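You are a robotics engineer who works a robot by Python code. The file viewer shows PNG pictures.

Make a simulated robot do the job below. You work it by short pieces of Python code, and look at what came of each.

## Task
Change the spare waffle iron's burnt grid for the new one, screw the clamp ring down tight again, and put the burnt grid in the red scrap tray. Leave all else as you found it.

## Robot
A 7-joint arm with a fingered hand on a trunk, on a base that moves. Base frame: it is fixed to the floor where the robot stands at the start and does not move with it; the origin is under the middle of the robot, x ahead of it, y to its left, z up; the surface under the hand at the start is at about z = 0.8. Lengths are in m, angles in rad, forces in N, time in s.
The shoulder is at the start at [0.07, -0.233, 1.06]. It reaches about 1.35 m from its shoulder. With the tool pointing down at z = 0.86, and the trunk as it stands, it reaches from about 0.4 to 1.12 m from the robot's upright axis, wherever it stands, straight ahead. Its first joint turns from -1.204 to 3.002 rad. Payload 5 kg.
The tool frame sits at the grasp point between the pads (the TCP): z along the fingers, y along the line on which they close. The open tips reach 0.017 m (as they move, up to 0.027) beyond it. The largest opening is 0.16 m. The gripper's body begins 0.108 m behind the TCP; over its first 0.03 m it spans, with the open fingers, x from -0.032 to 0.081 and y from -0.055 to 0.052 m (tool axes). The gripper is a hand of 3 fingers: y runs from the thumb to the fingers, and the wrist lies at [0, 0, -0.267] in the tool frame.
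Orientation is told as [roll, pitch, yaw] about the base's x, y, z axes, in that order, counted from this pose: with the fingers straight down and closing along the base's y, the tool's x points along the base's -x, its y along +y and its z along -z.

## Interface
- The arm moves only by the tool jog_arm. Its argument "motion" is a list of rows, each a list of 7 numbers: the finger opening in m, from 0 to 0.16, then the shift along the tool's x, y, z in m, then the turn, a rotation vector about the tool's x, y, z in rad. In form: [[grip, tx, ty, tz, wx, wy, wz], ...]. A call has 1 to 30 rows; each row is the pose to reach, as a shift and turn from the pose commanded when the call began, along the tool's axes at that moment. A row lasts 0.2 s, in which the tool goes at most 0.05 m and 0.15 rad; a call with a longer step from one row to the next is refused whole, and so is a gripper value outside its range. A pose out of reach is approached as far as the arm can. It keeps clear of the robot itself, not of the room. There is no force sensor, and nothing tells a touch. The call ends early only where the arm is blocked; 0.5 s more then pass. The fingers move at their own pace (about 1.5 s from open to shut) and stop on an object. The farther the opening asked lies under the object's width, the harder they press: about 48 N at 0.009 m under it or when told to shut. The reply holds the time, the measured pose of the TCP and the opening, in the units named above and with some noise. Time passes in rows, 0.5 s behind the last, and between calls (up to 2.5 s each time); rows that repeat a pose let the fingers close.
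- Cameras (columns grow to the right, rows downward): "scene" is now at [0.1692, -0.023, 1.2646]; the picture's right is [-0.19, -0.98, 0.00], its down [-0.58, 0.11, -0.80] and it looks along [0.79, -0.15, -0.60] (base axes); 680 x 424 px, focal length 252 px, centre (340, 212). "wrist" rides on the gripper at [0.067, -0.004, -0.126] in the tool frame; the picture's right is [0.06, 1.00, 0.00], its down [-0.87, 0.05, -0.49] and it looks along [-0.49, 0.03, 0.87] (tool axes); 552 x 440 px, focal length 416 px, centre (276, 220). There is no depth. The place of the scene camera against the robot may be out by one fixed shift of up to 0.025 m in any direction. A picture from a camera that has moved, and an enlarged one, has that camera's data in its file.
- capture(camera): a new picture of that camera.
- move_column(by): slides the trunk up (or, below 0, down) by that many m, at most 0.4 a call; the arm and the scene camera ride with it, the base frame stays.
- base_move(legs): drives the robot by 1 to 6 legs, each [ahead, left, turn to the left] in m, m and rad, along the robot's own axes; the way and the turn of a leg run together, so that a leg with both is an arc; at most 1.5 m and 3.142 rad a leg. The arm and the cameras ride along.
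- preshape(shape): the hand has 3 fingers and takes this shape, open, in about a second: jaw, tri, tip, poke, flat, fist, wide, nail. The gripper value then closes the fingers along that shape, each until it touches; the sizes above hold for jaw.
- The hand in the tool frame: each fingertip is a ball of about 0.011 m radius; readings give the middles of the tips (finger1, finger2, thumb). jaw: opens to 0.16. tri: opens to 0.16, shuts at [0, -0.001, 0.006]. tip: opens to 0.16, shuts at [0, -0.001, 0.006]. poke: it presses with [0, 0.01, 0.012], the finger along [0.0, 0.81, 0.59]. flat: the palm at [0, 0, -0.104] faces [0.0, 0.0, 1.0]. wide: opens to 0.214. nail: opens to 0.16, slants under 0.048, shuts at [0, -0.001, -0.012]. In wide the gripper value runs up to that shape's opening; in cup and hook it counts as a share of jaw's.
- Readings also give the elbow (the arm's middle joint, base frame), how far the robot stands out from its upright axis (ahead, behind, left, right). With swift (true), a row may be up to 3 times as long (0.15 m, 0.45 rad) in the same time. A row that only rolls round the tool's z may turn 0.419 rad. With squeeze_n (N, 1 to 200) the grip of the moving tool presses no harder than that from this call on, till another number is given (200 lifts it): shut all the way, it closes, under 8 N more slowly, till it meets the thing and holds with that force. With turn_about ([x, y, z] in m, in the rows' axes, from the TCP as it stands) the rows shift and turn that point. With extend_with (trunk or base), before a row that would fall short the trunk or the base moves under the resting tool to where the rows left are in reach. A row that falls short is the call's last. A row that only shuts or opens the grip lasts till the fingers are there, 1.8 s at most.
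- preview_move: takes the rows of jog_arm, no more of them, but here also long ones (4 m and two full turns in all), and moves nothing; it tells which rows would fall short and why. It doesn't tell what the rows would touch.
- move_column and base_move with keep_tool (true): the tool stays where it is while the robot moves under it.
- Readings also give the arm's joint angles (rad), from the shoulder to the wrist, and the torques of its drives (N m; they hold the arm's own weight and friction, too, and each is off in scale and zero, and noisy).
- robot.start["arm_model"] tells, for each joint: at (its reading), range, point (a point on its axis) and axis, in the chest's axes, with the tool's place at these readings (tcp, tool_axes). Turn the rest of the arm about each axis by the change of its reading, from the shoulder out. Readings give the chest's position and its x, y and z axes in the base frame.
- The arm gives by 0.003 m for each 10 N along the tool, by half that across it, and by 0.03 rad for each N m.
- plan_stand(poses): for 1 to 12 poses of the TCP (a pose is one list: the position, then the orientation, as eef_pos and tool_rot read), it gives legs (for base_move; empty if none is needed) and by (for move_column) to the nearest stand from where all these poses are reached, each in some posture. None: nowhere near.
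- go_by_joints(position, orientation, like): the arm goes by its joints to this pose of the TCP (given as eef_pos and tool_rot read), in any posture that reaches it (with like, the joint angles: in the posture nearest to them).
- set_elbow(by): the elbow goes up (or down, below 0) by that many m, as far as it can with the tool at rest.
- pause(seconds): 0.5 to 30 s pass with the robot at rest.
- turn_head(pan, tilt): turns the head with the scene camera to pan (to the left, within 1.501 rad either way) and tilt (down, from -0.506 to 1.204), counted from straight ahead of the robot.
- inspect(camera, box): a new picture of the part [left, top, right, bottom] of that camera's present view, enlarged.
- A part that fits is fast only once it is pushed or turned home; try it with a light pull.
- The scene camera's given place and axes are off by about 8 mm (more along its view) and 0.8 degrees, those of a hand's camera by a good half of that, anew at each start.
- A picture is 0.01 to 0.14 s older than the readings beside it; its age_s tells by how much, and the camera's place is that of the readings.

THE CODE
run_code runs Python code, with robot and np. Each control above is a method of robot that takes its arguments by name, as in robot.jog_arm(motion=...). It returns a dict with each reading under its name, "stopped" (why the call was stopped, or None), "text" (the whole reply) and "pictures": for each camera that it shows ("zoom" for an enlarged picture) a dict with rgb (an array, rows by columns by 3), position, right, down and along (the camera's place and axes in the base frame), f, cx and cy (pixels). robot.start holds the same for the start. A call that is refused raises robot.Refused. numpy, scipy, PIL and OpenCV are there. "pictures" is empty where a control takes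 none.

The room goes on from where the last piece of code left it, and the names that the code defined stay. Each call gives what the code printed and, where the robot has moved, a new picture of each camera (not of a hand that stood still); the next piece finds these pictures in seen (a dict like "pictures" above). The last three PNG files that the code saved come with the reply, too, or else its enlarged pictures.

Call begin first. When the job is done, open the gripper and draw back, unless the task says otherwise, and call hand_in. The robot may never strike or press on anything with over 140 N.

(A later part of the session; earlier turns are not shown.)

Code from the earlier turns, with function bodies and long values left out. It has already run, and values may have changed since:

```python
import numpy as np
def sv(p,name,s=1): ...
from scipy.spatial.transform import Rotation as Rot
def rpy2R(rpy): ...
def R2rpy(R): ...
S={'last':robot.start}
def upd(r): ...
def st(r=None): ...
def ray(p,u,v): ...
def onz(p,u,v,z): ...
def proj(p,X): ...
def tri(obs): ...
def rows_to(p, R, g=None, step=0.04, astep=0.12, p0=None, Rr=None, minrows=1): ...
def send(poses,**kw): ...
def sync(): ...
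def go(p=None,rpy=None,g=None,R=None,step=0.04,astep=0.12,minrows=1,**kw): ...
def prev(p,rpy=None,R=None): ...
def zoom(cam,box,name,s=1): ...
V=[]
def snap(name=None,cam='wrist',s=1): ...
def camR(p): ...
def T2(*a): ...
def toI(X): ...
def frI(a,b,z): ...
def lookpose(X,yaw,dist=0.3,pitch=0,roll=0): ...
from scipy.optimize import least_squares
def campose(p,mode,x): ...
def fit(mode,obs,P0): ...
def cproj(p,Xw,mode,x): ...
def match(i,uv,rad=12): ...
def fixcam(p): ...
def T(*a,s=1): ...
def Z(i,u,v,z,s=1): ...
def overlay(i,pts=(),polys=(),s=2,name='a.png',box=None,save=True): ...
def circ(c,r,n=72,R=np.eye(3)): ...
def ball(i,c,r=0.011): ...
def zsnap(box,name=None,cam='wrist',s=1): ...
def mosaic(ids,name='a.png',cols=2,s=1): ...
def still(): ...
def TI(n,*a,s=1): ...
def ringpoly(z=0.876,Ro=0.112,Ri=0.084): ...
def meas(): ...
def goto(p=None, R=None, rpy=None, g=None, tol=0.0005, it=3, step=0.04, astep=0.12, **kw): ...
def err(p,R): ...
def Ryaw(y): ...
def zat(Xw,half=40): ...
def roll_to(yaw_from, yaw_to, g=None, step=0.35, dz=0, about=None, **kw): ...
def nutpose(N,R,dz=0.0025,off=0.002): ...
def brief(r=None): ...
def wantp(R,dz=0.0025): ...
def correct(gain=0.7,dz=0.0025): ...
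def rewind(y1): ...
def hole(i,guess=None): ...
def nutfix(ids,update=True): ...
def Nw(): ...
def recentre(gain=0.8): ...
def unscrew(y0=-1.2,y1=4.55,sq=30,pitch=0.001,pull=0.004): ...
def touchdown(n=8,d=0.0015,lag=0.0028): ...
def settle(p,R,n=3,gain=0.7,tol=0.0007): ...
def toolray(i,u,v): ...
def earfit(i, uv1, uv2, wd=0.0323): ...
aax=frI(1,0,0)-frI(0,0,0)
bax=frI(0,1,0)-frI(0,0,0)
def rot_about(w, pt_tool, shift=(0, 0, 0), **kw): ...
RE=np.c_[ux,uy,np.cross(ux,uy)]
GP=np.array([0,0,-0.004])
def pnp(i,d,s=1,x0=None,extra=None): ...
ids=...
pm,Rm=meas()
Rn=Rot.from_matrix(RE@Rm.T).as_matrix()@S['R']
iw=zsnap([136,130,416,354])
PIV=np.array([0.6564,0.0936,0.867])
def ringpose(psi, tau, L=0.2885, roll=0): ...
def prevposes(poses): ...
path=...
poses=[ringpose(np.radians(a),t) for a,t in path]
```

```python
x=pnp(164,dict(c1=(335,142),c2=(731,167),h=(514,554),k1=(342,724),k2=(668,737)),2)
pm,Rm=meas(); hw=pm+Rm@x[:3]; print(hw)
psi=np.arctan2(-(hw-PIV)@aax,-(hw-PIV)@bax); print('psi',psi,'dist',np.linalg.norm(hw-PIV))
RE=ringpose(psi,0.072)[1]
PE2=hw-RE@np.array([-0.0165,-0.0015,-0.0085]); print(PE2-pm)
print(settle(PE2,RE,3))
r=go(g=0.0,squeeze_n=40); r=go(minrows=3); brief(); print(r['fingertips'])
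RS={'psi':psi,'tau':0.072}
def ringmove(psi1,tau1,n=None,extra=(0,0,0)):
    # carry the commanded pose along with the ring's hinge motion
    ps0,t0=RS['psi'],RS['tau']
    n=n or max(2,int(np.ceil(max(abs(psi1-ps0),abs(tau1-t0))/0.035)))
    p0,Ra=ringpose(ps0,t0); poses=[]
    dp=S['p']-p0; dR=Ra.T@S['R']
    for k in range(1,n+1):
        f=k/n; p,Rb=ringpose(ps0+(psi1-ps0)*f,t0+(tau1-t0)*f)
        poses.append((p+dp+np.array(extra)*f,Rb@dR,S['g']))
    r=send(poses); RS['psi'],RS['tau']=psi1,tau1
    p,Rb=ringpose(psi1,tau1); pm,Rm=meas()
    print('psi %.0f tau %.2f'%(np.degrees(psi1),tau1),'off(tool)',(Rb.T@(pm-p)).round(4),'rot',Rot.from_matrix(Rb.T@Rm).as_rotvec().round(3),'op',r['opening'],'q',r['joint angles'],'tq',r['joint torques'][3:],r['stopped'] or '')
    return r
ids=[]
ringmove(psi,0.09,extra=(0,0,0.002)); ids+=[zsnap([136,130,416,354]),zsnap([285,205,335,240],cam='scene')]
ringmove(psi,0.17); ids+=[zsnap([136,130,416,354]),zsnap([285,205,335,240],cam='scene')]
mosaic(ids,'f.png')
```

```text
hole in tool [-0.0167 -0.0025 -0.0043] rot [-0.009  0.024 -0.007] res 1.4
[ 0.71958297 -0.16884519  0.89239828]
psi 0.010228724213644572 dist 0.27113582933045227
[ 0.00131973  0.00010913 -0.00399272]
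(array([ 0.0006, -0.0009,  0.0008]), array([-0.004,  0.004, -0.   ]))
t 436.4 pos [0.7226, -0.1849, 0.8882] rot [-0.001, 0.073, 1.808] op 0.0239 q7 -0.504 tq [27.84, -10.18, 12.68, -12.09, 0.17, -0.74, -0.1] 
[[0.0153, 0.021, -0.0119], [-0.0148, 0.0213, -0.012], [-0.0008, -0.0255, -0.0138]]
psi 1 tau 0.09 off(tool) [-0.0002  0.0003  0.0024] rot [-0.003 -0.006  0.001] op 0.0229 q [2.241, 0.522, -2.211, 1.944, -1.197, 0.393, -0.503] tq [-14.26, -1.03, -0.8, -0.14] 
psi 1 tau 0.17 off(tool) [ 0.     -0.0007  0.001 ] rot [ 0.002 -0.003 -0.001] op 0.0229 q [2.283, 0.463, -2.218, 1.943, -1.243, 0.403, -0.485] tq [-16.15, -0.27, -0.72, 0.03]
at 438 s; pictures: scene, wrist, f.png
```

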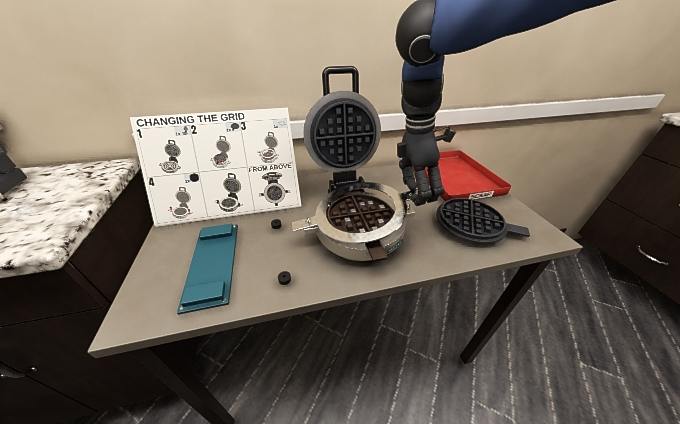

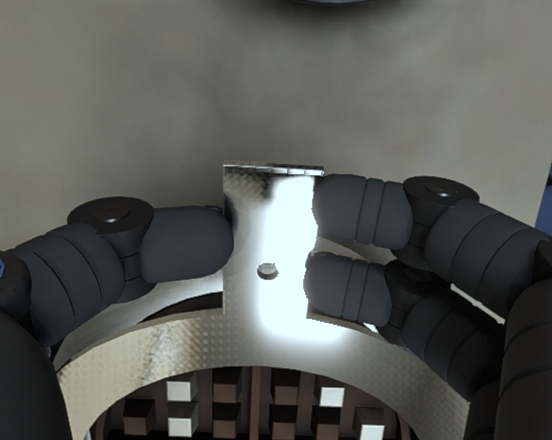

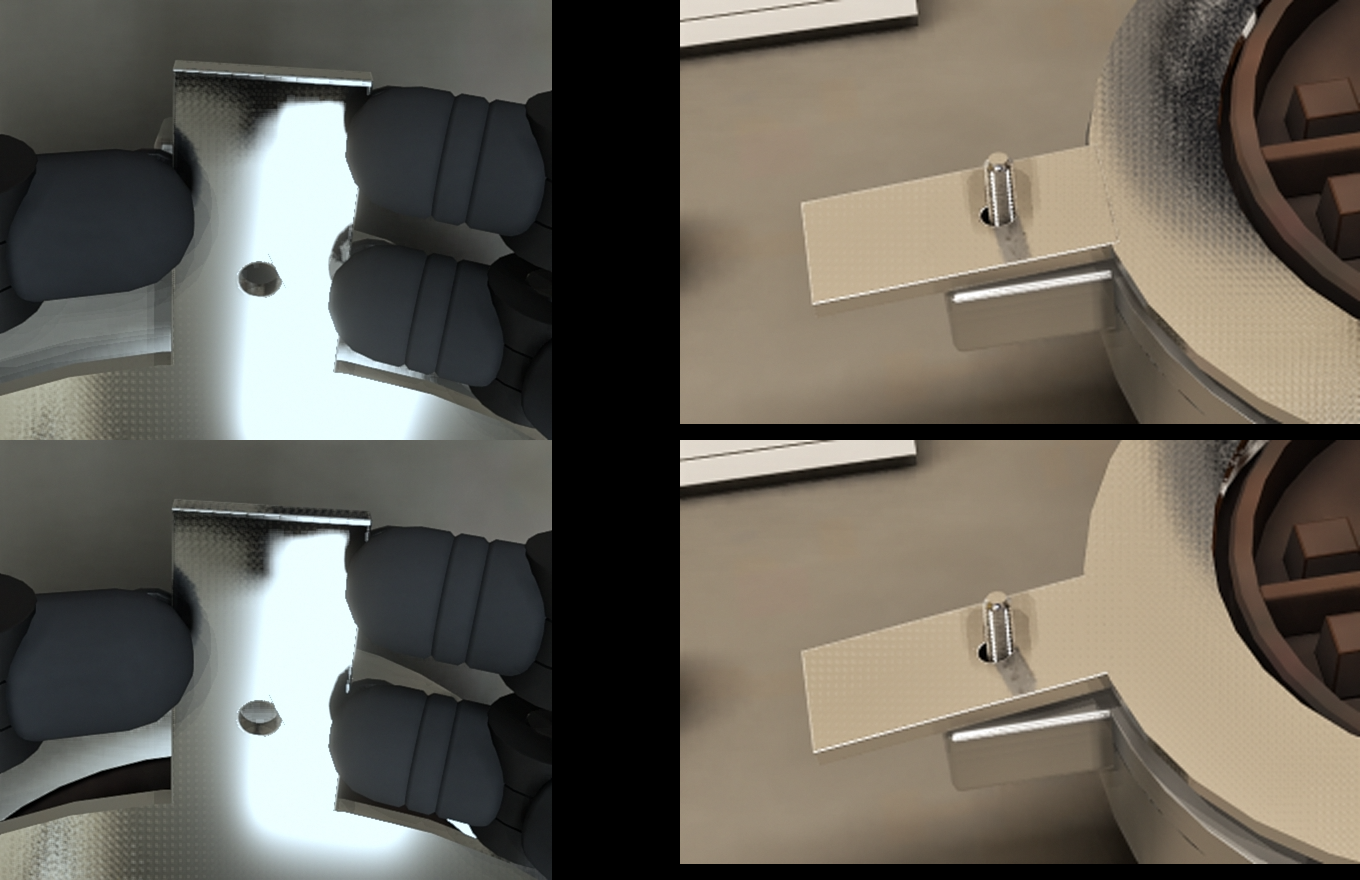

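```python
def views(): return [zsnap([136,130,416,354]),zsnap([275,190,355,240],cam='scene')]
ids=[]
ringmove(RS['psi'],0.27,extra=-0.0013*bax); ids+=views()
ringmove(np.radians(15),0.27); ids+=views()
ringmove(np.radians(30),0.27); ids+=views()
mosaic(ids,'f.png')
```

```text
psi 1 tau 0.27 off(tool) [0.0004 0.0007 0.0018] rot [-0.004 -0.003  0.001] op 0.0228 q [2.321, 0.396, -2.217, 1.934, -1.316, 0.421, -0.478] tq [-17.13, -2.06, -0.85, -0.17] 
psi 15 tau 0.27 off(tool) [ 0.0005 -0.0003  0.0013] rot [-0.    -0.004  0.   ] op 0.0214 q [2.381, 0.414, -2.234, 2.068, -1.285, 0.49, -0.141] tq [-16.45, -0.13, -0.53, -0.01] 
psi 30 tau 0.27 off(tool) [-0.0001 -0.0009  0.0023] rot [ 0.001 -0.002 -0.   ] op 0.0197 q [2.386, 0.442, -2.166, 2.185, -1.293, 0.559, 0.22] tq [-17.51, 1.21, -0.87, -0.01]
at 443 s; pictures: scene, wrist, f.png
```

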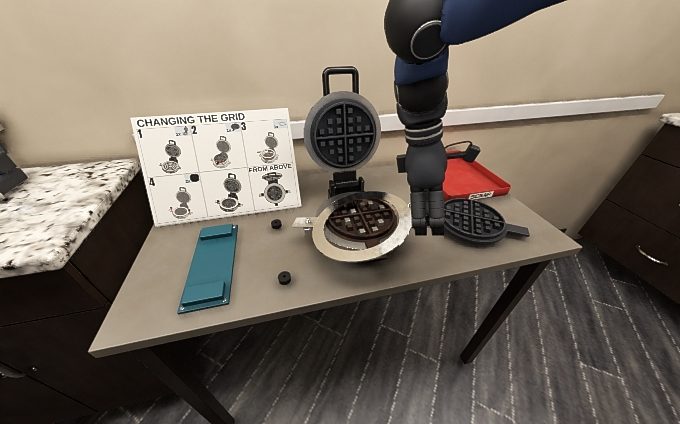

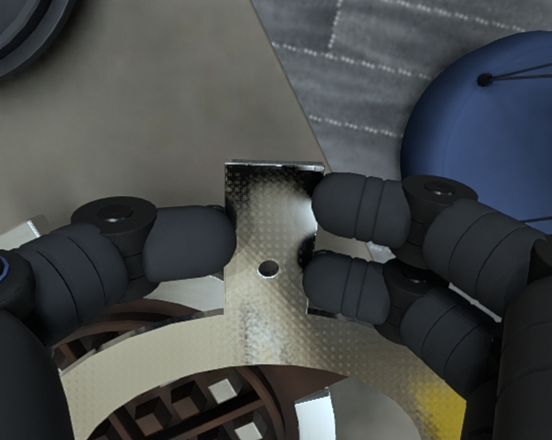

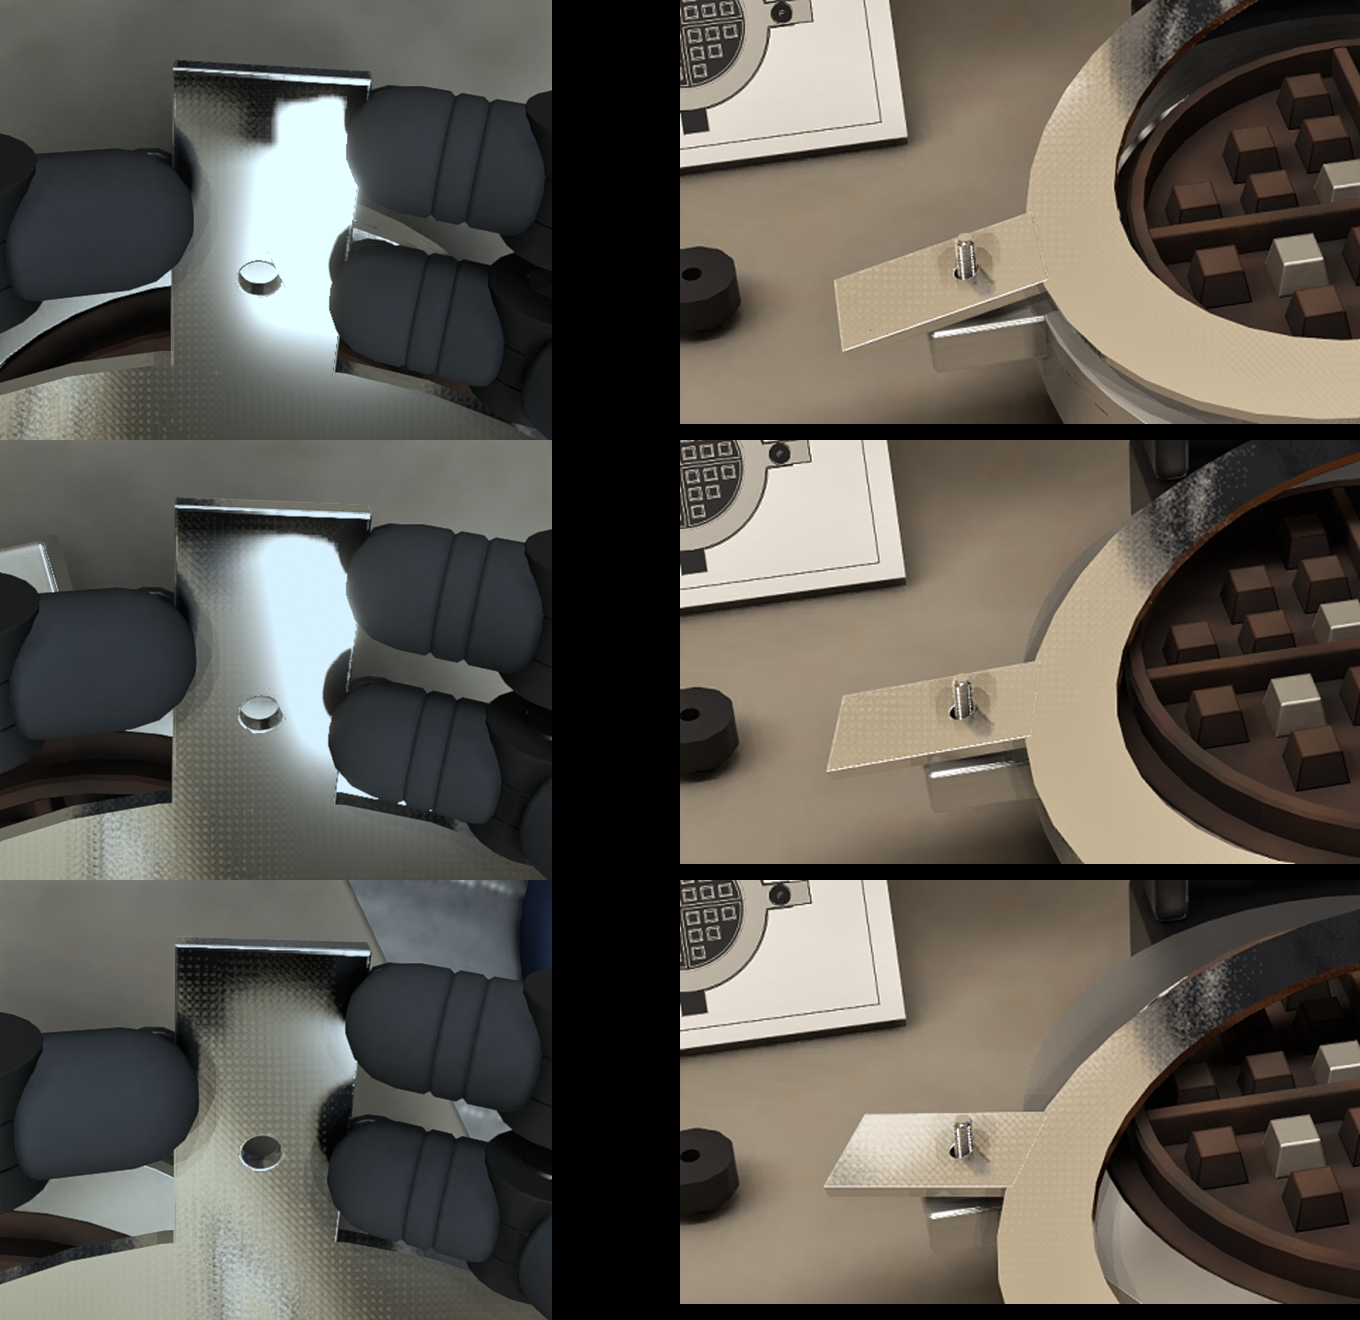

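```python
x=pnp(ids[4],dict(c1=(176,946-880),c2=(370,955-880),h=(261,1153-880),k1=(174,1242-880),k2=(337,1248-880)),1)
def radial(): return -bax*np.cos(RS['psi'])-aax*np.sin(RS['psi'])
ids=[]
ringmove(np.radians(45),0.265,extra=0.0015*radial()); ids+=views()
ringmove(np.radians(60),0.25); ids+=views()
ringmove(np.radians(75),0.22); ids+=views()
mosaic(ids,'f.png')
```

```text
hole in tool [-0.0167 -0.0017 -0.0031] rot [ 0.018 -0.025 -0.001] res 1.8
psi 45 tau 0.27 off(tool) [0.0001 0.0008 0.0026] rot [ 0.003 -0.006  0.001] op 0.0193 q [2.372, 0.457, -2.068, 2.295, -1.26, 0.623, 0.632] tq [-15.73, -0.87, -0.32, -0.28] 
psi 60 tau 0.25 off(tool) [ 0.0005 -0.003   0.0004] rot [-0.005 -0.002 -0.012] op 0.019 q [2.344, 0.443, -1.974, 2.367, -1.175, 0.674, 1.054] tq [-14.89, -1.27, -0.35, -0.15] 
psi 75 tau 0.22 off(tool) [ 0.0002 -0.0019  0.0024] rot [ 0.001 -0.002 -0.005] op 0.0188 q [2.29, 0.391, -1.868, 2.416, -1.08, 0.646, 1.517] tq [-13.5, -0.78, -0.12, 0.12]
at 450 s; pictures: scene, wrist, f.png
```

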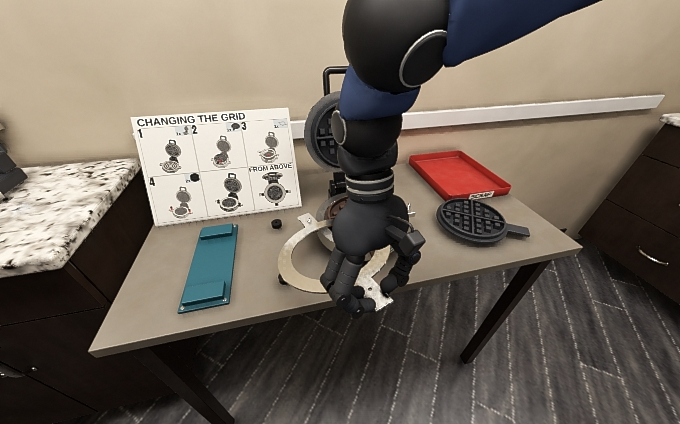

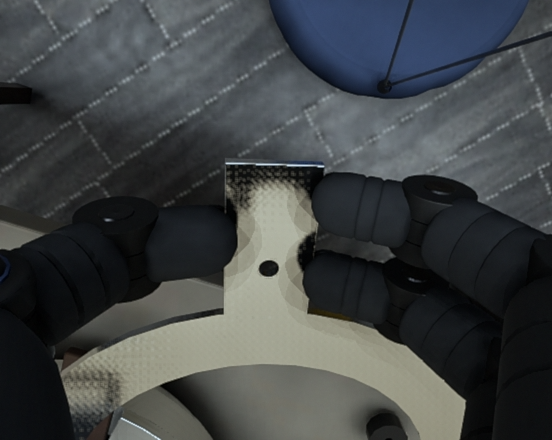

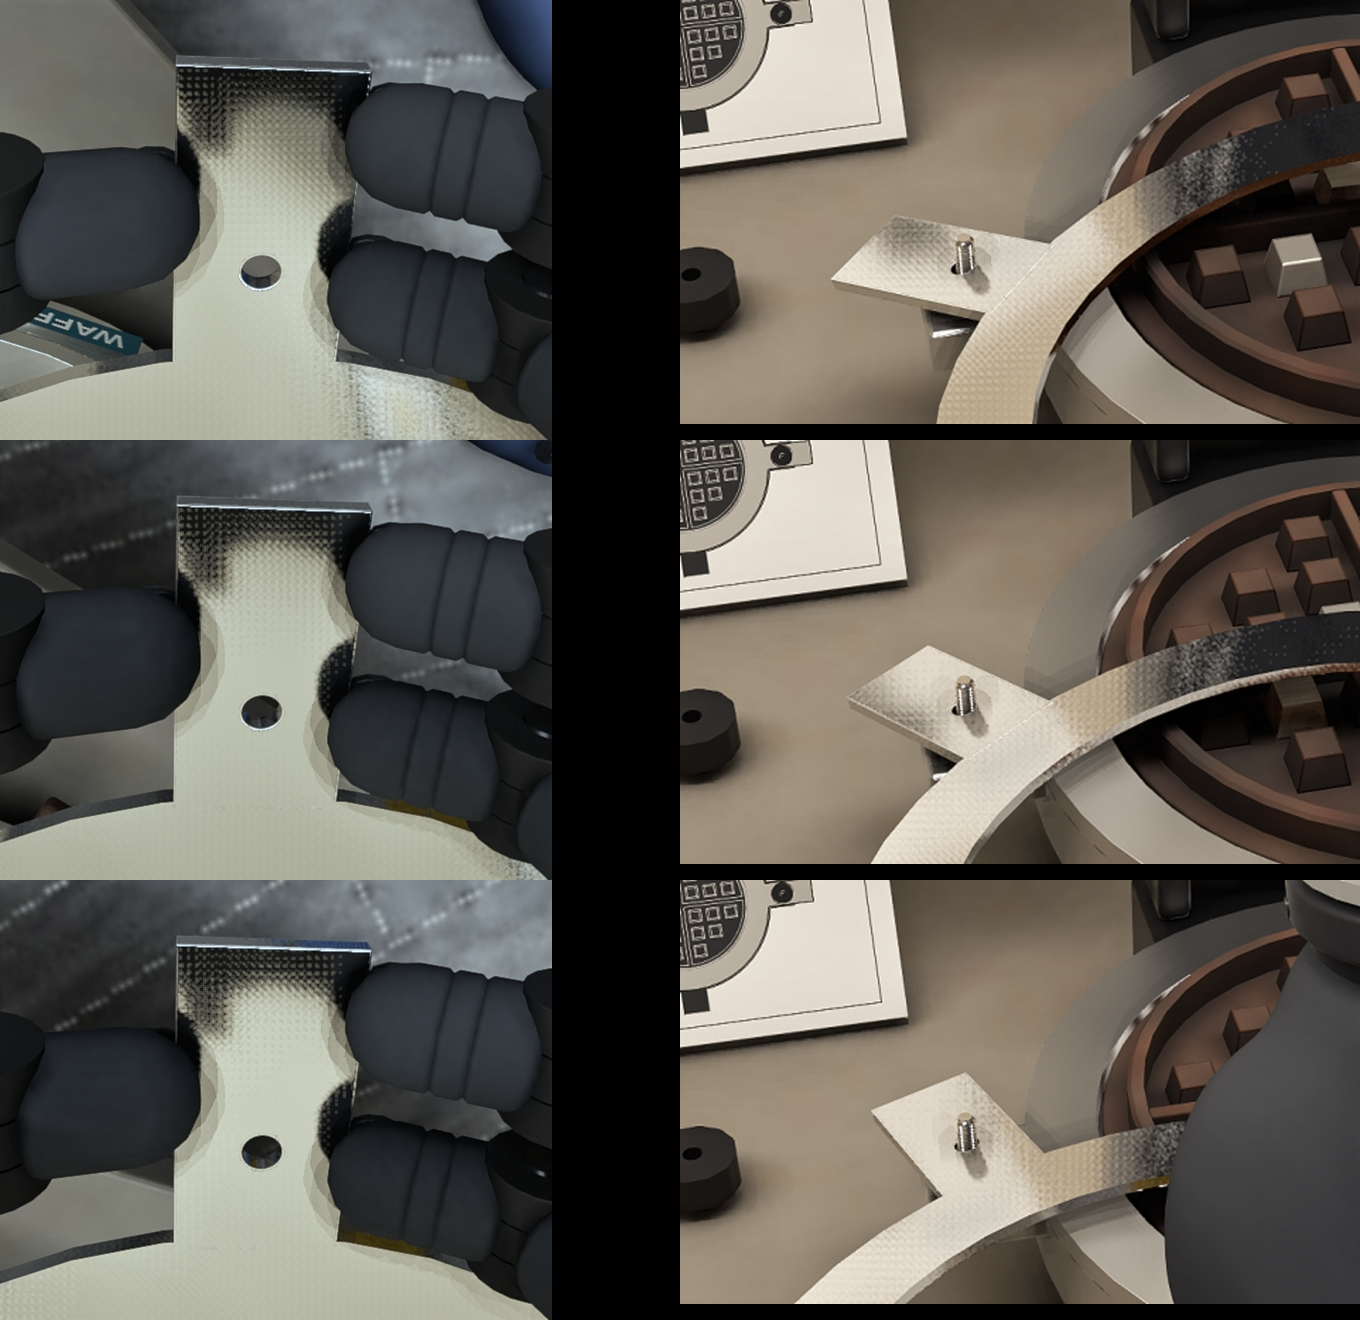

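```python
ids=[]
ringmove(np.radians(88),0.14); ids+=views()
ringmove(np.radians(96),0.07)
ringmove(np.radians(100),0.0); 
ringmove(np.radians(108),0.0); ids+=views()
ringmove(np.radians(122),0.0); ids+=views()
mosaic(ids,'f.png')
```

```text
psi 88 tau 0.14 off(tool) [ 0.0002 -0.0017  0.0031] rot [ 0.003 -0.003  0.001] op 0.0188 q [2.238, 0.297, -1.798, 2.454, -1.011, 0.515, 1.923] tq [-12.55, -0.13, -0.31, 0.07] 
psi 96 tau 0.07 off(tool) [-0.0012  0.0008  0.0019] rot [ 0.001  0.001 -0.   ] op 0.0188 q [2.213, 0.201, -1.78, 2.461, -0.991, 0.393, 2.157] tq [-13.01, -0.19, -0.64, -0.06] 
psi 100 tau 0.00 off(tool) [-0.0027 -0.0014  0.0021] rot [-0.003 -0.007 -0.002] op 0.0188 q [2.206, 0.122, -1.787, 2.471, -0.998, 0.284, 2.29] tq [-12.14, -0.55, -0.63, 0.18] 
psi 108 tau 0.00 off(tool) [-0.0008 -0.0006  0.0044] rot [ 0.003 -0.009 -0.004] op 0.0191 q [2.199, 0.047, -1.773, 2.407, -0.998, 0.291, 2.445] tq [-12.03, -0.6, -0.64, 0.02] 
psi 122 tau 0.00 off(tool) [-0.0015  0.0005  0.0027] rot [-0.003 -0.003  0.001] op 0.0187 q [2.178, -0.049, -1.756, 2.265, -1.016, 0.323, 2.663] tq [-13.12, -0.73, -0.88, 0.08]
at 457 s; pictures: scene, wrist, f.png
```

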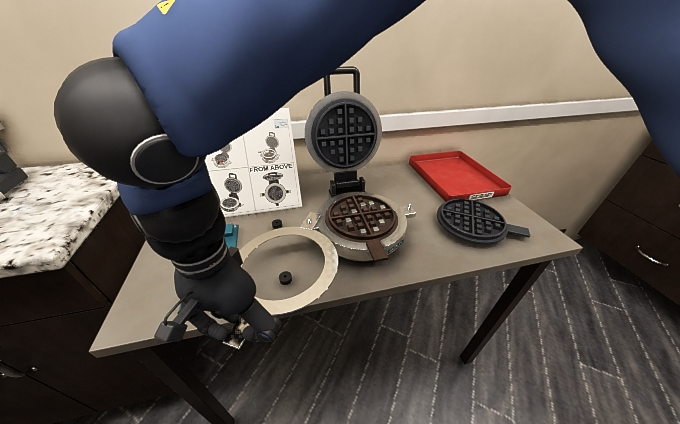

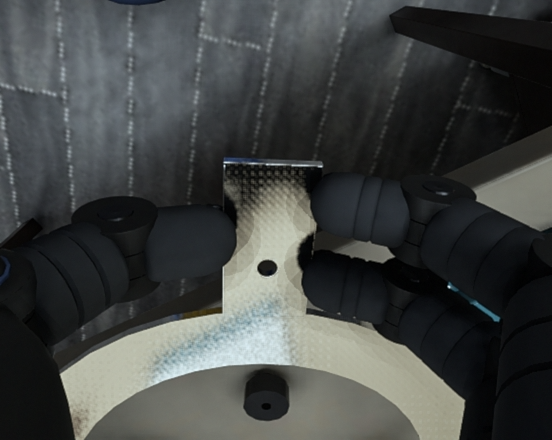

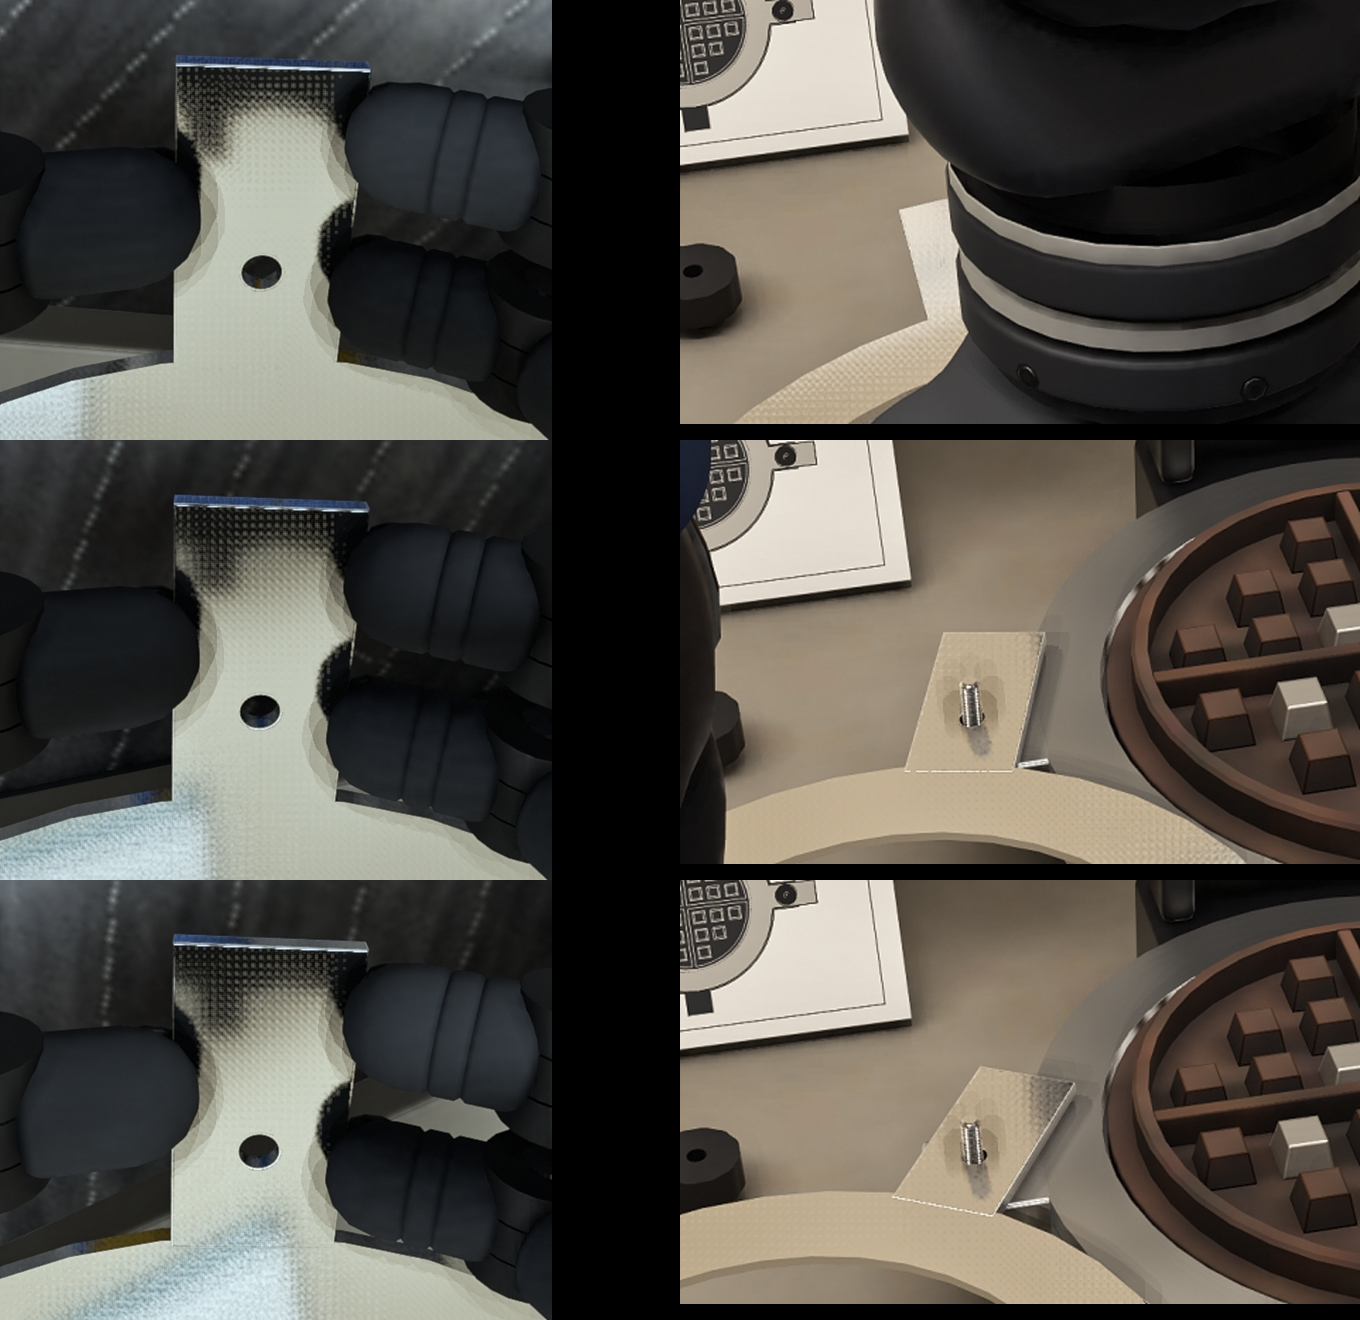

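```python
x=pnp(ids[4],dict(c1=(174,944-880),c2=(368,952-880),h=(259,1152-880),k1=(171,1242-880),k2=(335,1247-880)),1)
r=prevposes([ringpose(np.radians(a),t) for a,t in [(135,0),(150,0),(162,0),(174,0),(174,-0.1),(174,-0.21)]])
ids=[]
r=ringmove(np.radians(136),0.0); ids+=views()
if not r['stopped']:
    r=ringmove(np.radians(148),0.0); ids+=views()
mosaic(ids,'f.png')
```

```text
hole in tool [-0.0163 -0.0021 -0.0033] rot [ 0.033 -0.032  0.002] res 1.6
would fall short: row 4, 5 (row 4: joint 5, 7 at its end (1 is at the shoulder); short by 0.008 m and 0.035 rad; the last pose is in reach with the trunk moved by -0.05 m; with extend_with the robot looks for a place from which the rows are in reach)
fingertips at the last pose, as now bent (base frame): [[0.576, 0.382, 0.815], [0.586, 0.354, 0.821], [0.539, 0.353, 0.819]]
psi 136 tau 0.00 off(tool) [-0.0023 -0.0002  0.0019] rot [ 0.002 -0.005 -0.001] op 0.0185 q [2.166, -0.131, -1.768, 2.101, -1.035, 0.37, 2.827] tq [-14.57, -0.12, -0.65, -0.04] 
psi 148 tau 0.00 off(tool) [-0.0026  0.0029  0.0041] rot [-0.001 -0.011  0.002] op 0.0182 q [2.143, -0.188, -1.785, 1.948, -1.066, 0.398, 2.943] tq [-14.66, -1.64, -0.85, -0.09]
at 460 s; pictures: scene, wrist, f.png
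```

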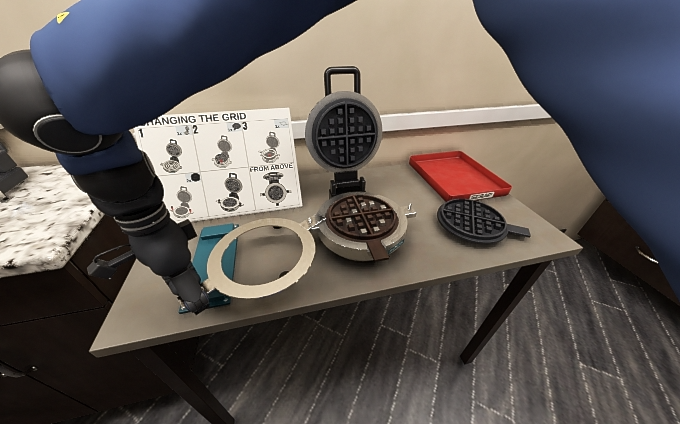

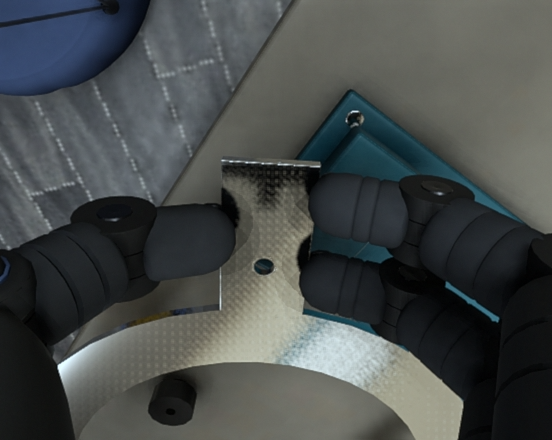

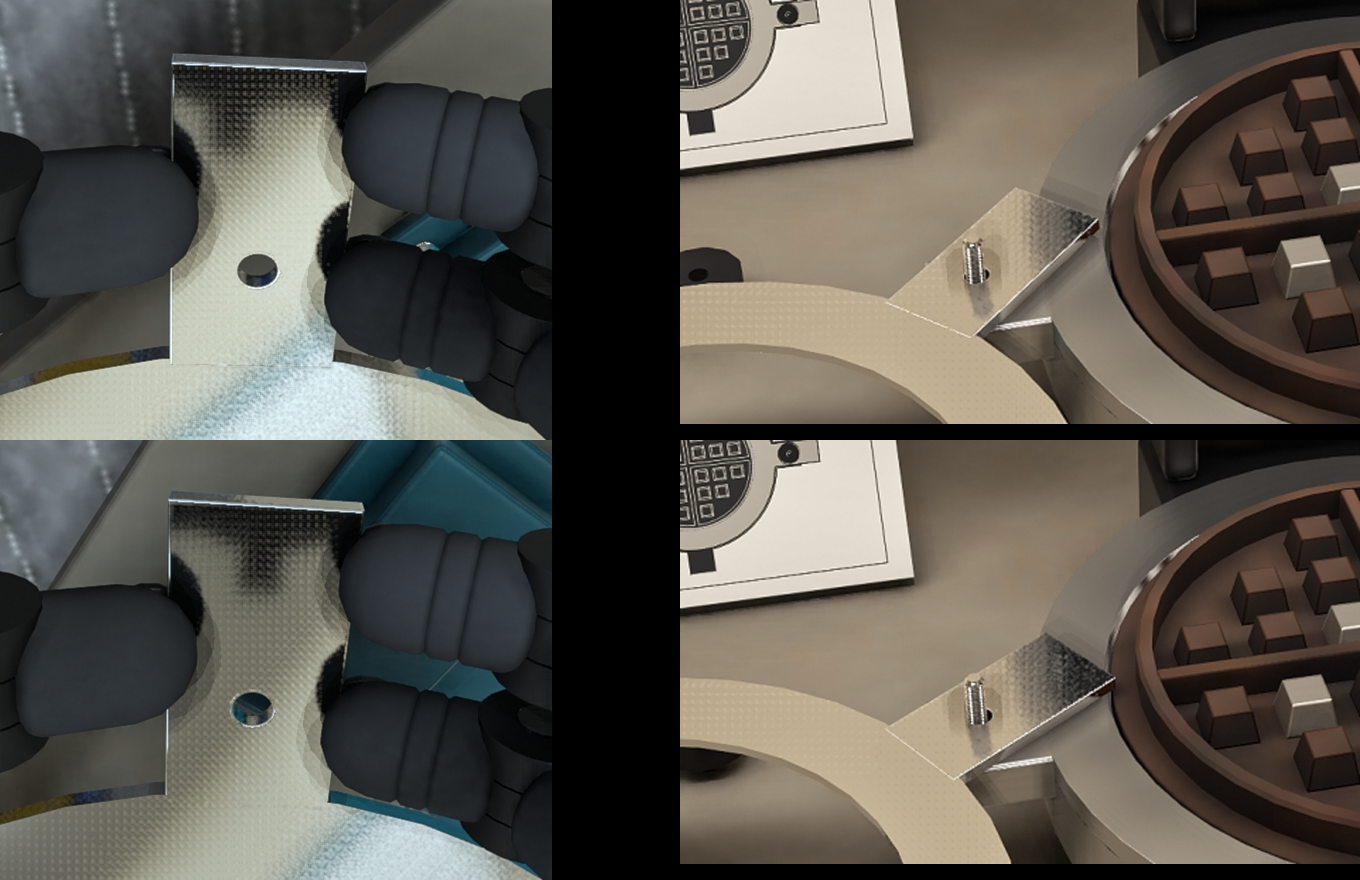

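```python
AM=robot.start['arm_model']; qa=np.array(AM['at']); PT=np.array(AM['point']); AX=np.array(AM['axis']); AX/=np.linalg.norm(AX,axis=1)[:,None]; RG=np.array(AM['range'])
def fk(q):
    p=np.array(AM['tcp']); R=np.array(AM['tool_axes']).T
    for j in range(6,-1,-1):
        Q=Rot.from_rotvec(AX[j]*(q[j]-qa[j])).as_matrix(); p=PT[j]+Q@(p-PT[j]); R=Q@R
    return p,R
def ikmargin(p,R,chest,q0,byaw=0):
    Rb=Rot.from_euler('z',byaw).as_matrix(); p=Rb.T@(p-chest); R=Rb.T@R
    best=None
    for m in (0.3,0.2,0.12,0.06,0.03,0.0):
        lo,hi=RG[:,0]+m,RG[:,1]-m
        def f(q):
            a,B=fk(q); return np.r_[(a-p)*5,Rot.from_matrix(B@R.T).as_rotvec()]
        s=least_squares(f,np.clip(q0,lo+1e-3,hi-1e-3),bounds=(lo,hi))
        if s.cost<1e-7: return m,s.x.round(2)
    return -1,s.x.round(2)
q0=np.array(S['last']['joint angles']); ch=np.array(S['last']['chest position']); print(fk(q0)[0]+ch,meas()[0])
for d in [(0,0,-0.15),(0,0,-0.07),(0,0,0),(0,0,0.1),(0,0,0.2),(0,0.1,0),(0,0.2,0)]:
    print(d,[ikmargin(*ringpose(np.radians(a),t),ch+d,q0)[0] for a,t in [(165,-0.05),(177,-0.08),(177,-0.15),(177,-0.21)]], ikmargin(*ringpose(np.radians(177),-0.21),ch+d,q0)[1])
```

```text
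[0.45011595 0.29710184 0.8673984 ] [0.4537 0.2953 0.8624]
(0, 0, -0.15) [0.0, 0.0, -1, 0.0] [ 2.26 -0.39 -1.87  1.42 -1.34  0.69  3.  ]
(0, 0, -0.07) [0.03, -1, -1, -1] [ 2.03 -0.39 -1.79  1.42 -1.47  0.47  3.  ]
(0, 0, 0) [-1, -1, -1, -1] [ 1.91 -0.4  -1.82  1.41 -1.47  0.37  3.  ]
(0, 0, 0.1) [0.0, -1, -1, -1] [ 1.73 -0.4  -1.85  1.38 -1.47  0.2   3.  ]
(0, 0, 0.2) [0.03, 0.0, 0.0, -1] [ 1.55 -0.4  -1.88  1.32 -1.46  0.03  2.99]
(0, 0.1, 0) [-1, -1, -1, -1] [ 1.9  -0.22 -1.81  1.63 -1.47  0.34  3.  ]
(0, 0.2, 0) [-1, -1, -1, -1] [ 1.89 -0.04 -1.8   1.83 -1.47  0.29  3.  ]
at 460 s; pictures: none, as the robot has not moved
```

```python
for by in (-0.6,-0.3,0,0.3):
  for d in [(0,0,0),(0.08,0.1,0),(0,0.25,0),(0.08,0.25,0),(-0.1,0,0),(0,0.25,-0.1)]:
    print(by,d,[ikmargin(*ringpose(np.radians(a),t),ch+d,q0,by)[0] for a,t in [(148,0),(177,-0.08),(177,-0.21)]], ikmargin(*ringpose(np.radians(177),-0.21),ch+d,q0,by)[1])
```

```text
-0.6 (0, 0, 0) [-1, -1, -1] [ 1.67 -0.4  -1.58  1.75 -1.05 -0.02  2.81]
-0.6 (0.08, 0.1, 0) [-1, -1, -1] [ 1.83 -0.4  -1.59  1.88 -1.16  0.11  2.99]
-0.6 (0, 0.25, 0) [0.12, -1, -1] [ 1.82 -0.4  -1.61  1.73 -1.47  0.12  2.8 ]
-0.6 (0.08, 0.25, 0) [0.12, -1, -1] [ 1.84 -0.4  -1.58  1.9  -1.46  0.15  2.97]
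-0.6 (-0.1, 0, 0) [-1, -1, -1] [ 1.62 -0.4  -1.57  1.6  -1.04 -0.08  2.63]
-0.6 (0, 0.25, -0.1) [0.2, -1, -1] [ 2.13 -0.4  -1.6   1.72 -1.34  0.38  2.82]
-0.3 (0, 0, 0) [-1, -1, -1] [ 1.75 -0.4  -1.59  1.56 -1.36  0.1   2.95]
-0.3 (0.08, 0.1, 0) [0.06, -1, -1] [ 1.83 -0.4  -1.62  1.71 -1.47  0.24  3.  ]
-0.3 (0, 0.25, 0) [0.2, 0.0, 0.0] [ 1.92 -0.25 -1.76  1.79 -1.44  0.24  2.97]
-0.3 (0.08, 0.25, 0) [0.06, -1, -1] [ 1.9  -0.24 -1.7   1.91 -1.47  0.28  3.  ]
-0.3 (-0.1, 0, 0) [-1, -1, -1] [ 1.72 -0.4  -1.59  1.38 -1.36  0.05  2.76]
-0.3 (0, 0.25, -0.1) [0.3, 0.03, 0.06] [ 2.11 -0.22 -1.72  1.79 -1.41  0.42  2.94]
0 (0, 0, 0) [0.06, -1, -1] [ 1.91 -0.4  -1.82  1.41 -1.47  0.37  3.  ]
0 (0.08, 0.1, 0) [-1, -1, -1] [ 1.91 -0.26 -1.78  1.7  -1.47  0.41  3.  ]
0 (0, 0.25, 0) [0.12, -1, -1] [ 1.89  0.06 -1.8   1.92 -1.47  0.27  3.  ]
0 (0.08, 0.25, 0) [-1, -1, -1] [ 1.87  0.05 -1.75  2.02 -1.47  0.33  3.  ]
0 (-0.1, 0, 0) [0.2, 0.06, -1] [ 1.89 -0.4  -1.88  1.2  -1.47  0.37  2.81]
0 (0, 0.25, -0.1) [0.12, -1, -1] [ 2.06  0.06 -1.77  1.92 -1.47  0.43  3.  ]
0.3 (0, 0, 0) [-1, -1, -1] [ 1.9  -0.1  -1.9   1.53 -1.47  0.43  3.  ]
0.3 (0.08, 0.1, 0) [-1, -1, -1] [ 1.89  0.05 -1.85  1.82 -1.47  0.46  3.  ]
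0.3 (0, 0.25, 0) [-1, -1, -1] [ 1.89  0.4  -1.86  2.05 -1.47  0.31  3.  ]
0.3 (0.08, 0.25, 0) [-1, -1, -1] [ 1.86  0.39 -1.79  2.15 -1.47  0.36  3.  ]
0.3 (-0.1, 0, 0) [0.12, -1, -1] [ 1.97 -0.09 -2.06  1.44 -1.32  0.46  3.  ]
0.3 (0, 0.25, -0.1) [0.0, -1, -1] [ 2.1   0.37 -1.88  2.05 -1.47  0.49  3.  ]
at 460 s; pictures: none, as the robot has not moved
```

```python
ids=[]
r=ringmove(np.radians(155.5),-0.03,extra=0.002*radial()); ids+=views()
if not r['stopped']:
    r=ringmove(RS['psi'],-0.09); ids+=views()
if not r['stopped']:
    r=ringmove(RS['psi'],-0.13); ids+=views()
mosaic(ids,'f.png'); print(meas()[0],toI(meas()[0]))
```

```text
psi 156 tau -0.03 off(tool) [0.0003 0.002  0.0027] rot [-0.004 -0.006 -0.003] op 0.0195 q [2.128, -0.239, -1.803, 1.852, -1.101, 0.407, 3.011] tq [-13.46, 1.27, -0.68, -0.04] 
psi 156 tau -0.09 off(tool) [-0.0007 -0.0003  0.0036] rot [-0.003 -0.004 -0.006] op 0.0197 q [2.119, -0.279, -1.817, 1.838, -1.141, 0.386, 3.012] tq [-14.03, 0.67, -0.62, -0.01] 
psi 156 tau -0.13 off(tool) [-0.0003  0.0003  0.0032] rot [-0.    -0.007 -0.004] op 0.0202 q [2.107, -0.307, -1.824, 1.826, -1.178, 0.372, 3.011] tq [-13.92, 1.32, -0.57, -0.06] 
[0.4801 0.3179 0.8279] [-0.11702262  0.39638235  0.8279    ]
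at 463 s; pictures: scene, wrist, f.png
```

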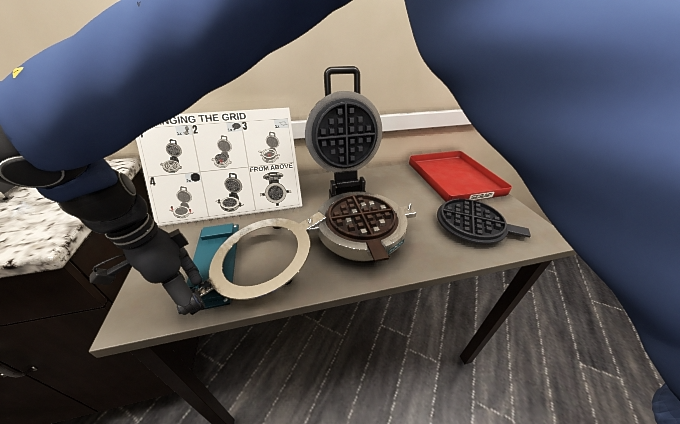

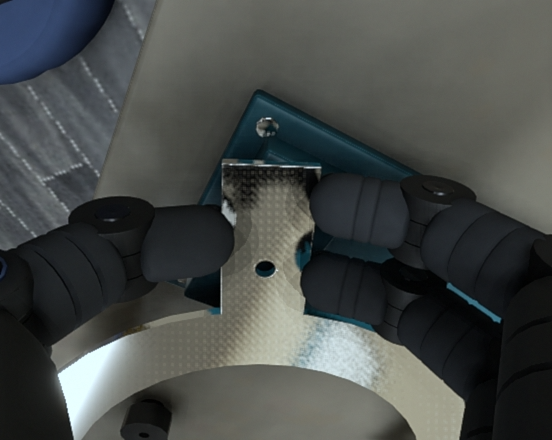

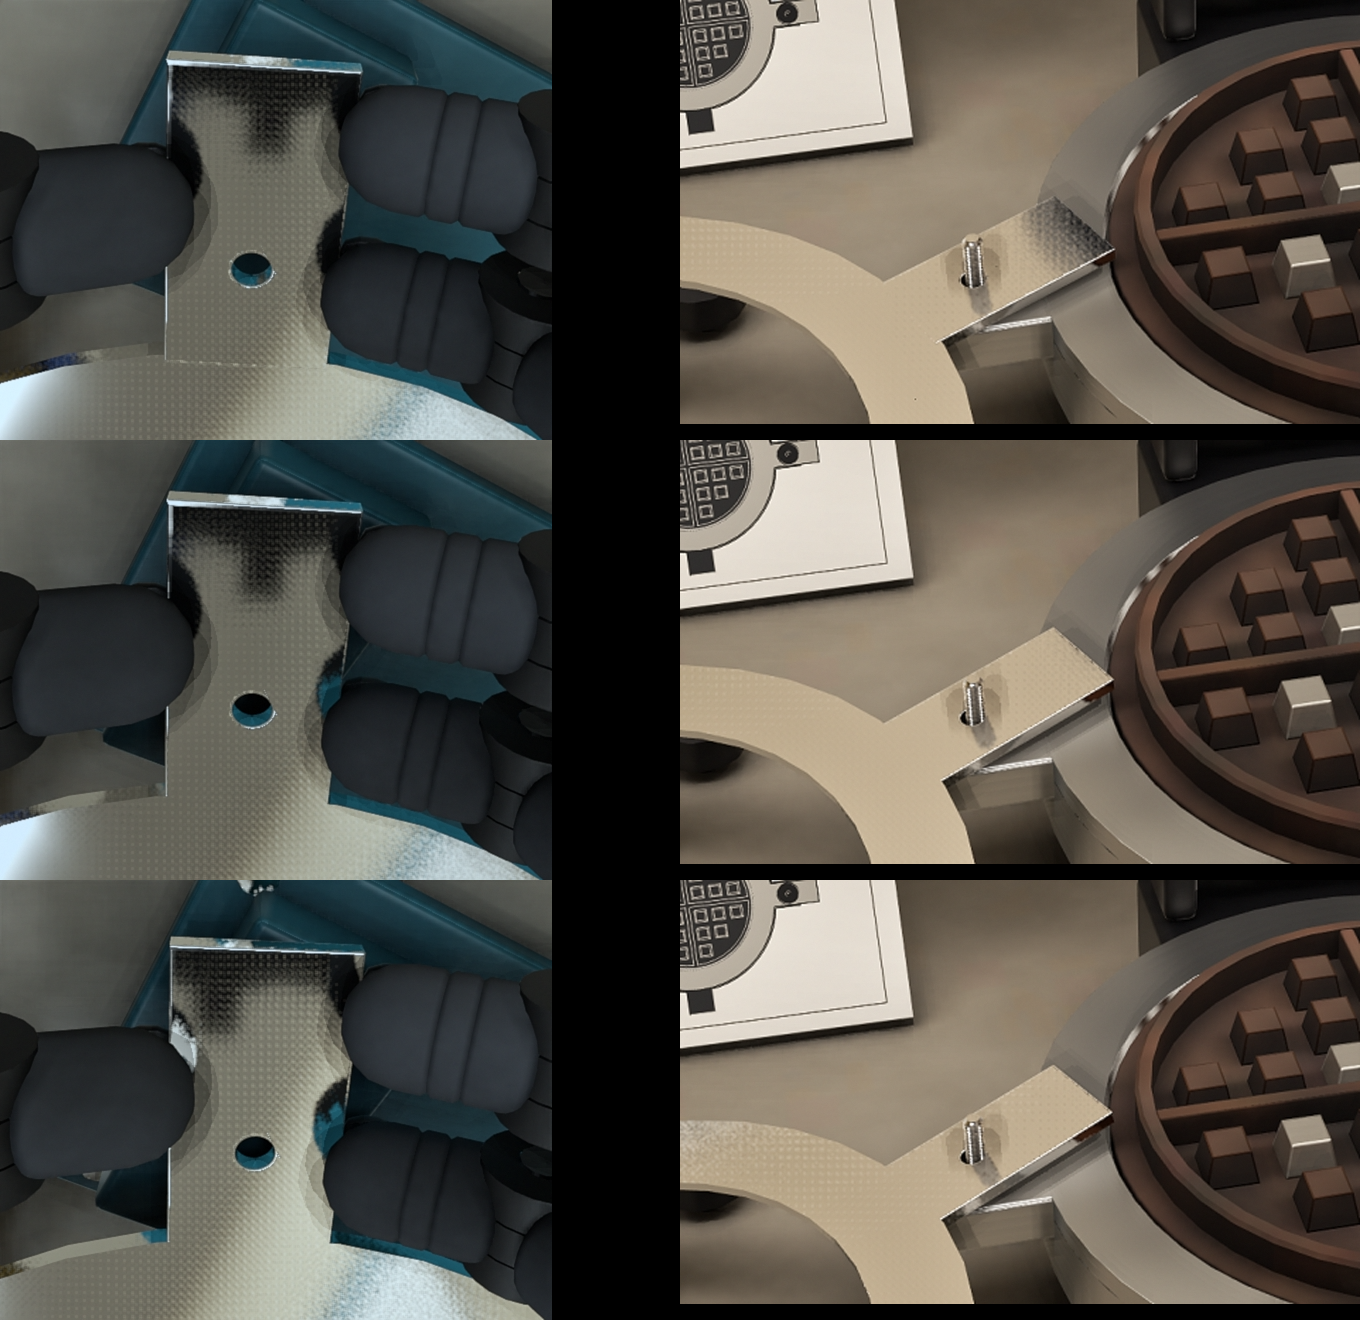

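```python
for k in range(5):
    r=ringmove(RS['psi'],RS['tau']-0.007); print('    ',r['eef_pos'],r['joint torques'])
    p,Rb=ringpose(RS['psi'],RS['tau']); 
    if r['stopped'] or (Rb.T@(meas()[0]-p))[2]<0.0005: break
ids=views()+[zsnap([160,260,240,320],cam='scene')]
mosaic(ids,'f.png')
```

```text
psi 156 tau -0.14 off(tool) [ 0.0005 -0.      0.0022] rot [-0.008 -0.005 -0.007] op 0.0205 q [2.108, -0.311, -1.826, 1.827, -1.18, 0.365, 3.016] tq [-13.83, 1.91, -0.56, 0.09] 
     [0.4795, 0.3182, 0.8269] [23.82, 7.86, 17.54, -13.83, 1.91, -0.56, 0.09]
psi 156 tau -0.14 off(tool) [0.001  0.0011 0.0026] rot [-0.003 -0.004 -0.004] op 0.0211 q [2.108, -0.316, -1.827, 1.82, -1.185, 0.37, 3.011] tq [-13.14, 0.75, -0.9, 0.01] 
     [0.4803, 0.319, 0.8246] [24.29, 8.53, 14.23, -13.14, 0.75, -0.9, 0.01]
psi 156 tau -0.15 off(tool) [-0.0002  0.0002  0.0008] rot [-0.01   0.    -0.005] op 0.0213 q [2.11, -0.318, -1.827, 1.824, -1.185, 0.361, 3.016] tq [-11.71, -0.34, -0.62, -0.04] 
     [0.4803, 0.3175, 0.8246] [23.91, 7.74, 11.35, -11.71, -0.34, -0.62, -0.04]
psi 156 tau -0.16 off(tool) [-0.0002  0.0002 -0.0008] rot [-0.006  0.    -0.006] op 0.0217 q [2.11, -0.323, -1.829, 1.819, -1.19, 0.367, 3.012] tq [-8.98, -0.31, -0.66, -0.11] 
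     [0.4804, 0.3175, 0.8243] [21.26, 7.13, 9.65, -8.98, -0.31, -0.66, -0.11]
at 465 s; pictures: scene, wrist, f.png
```

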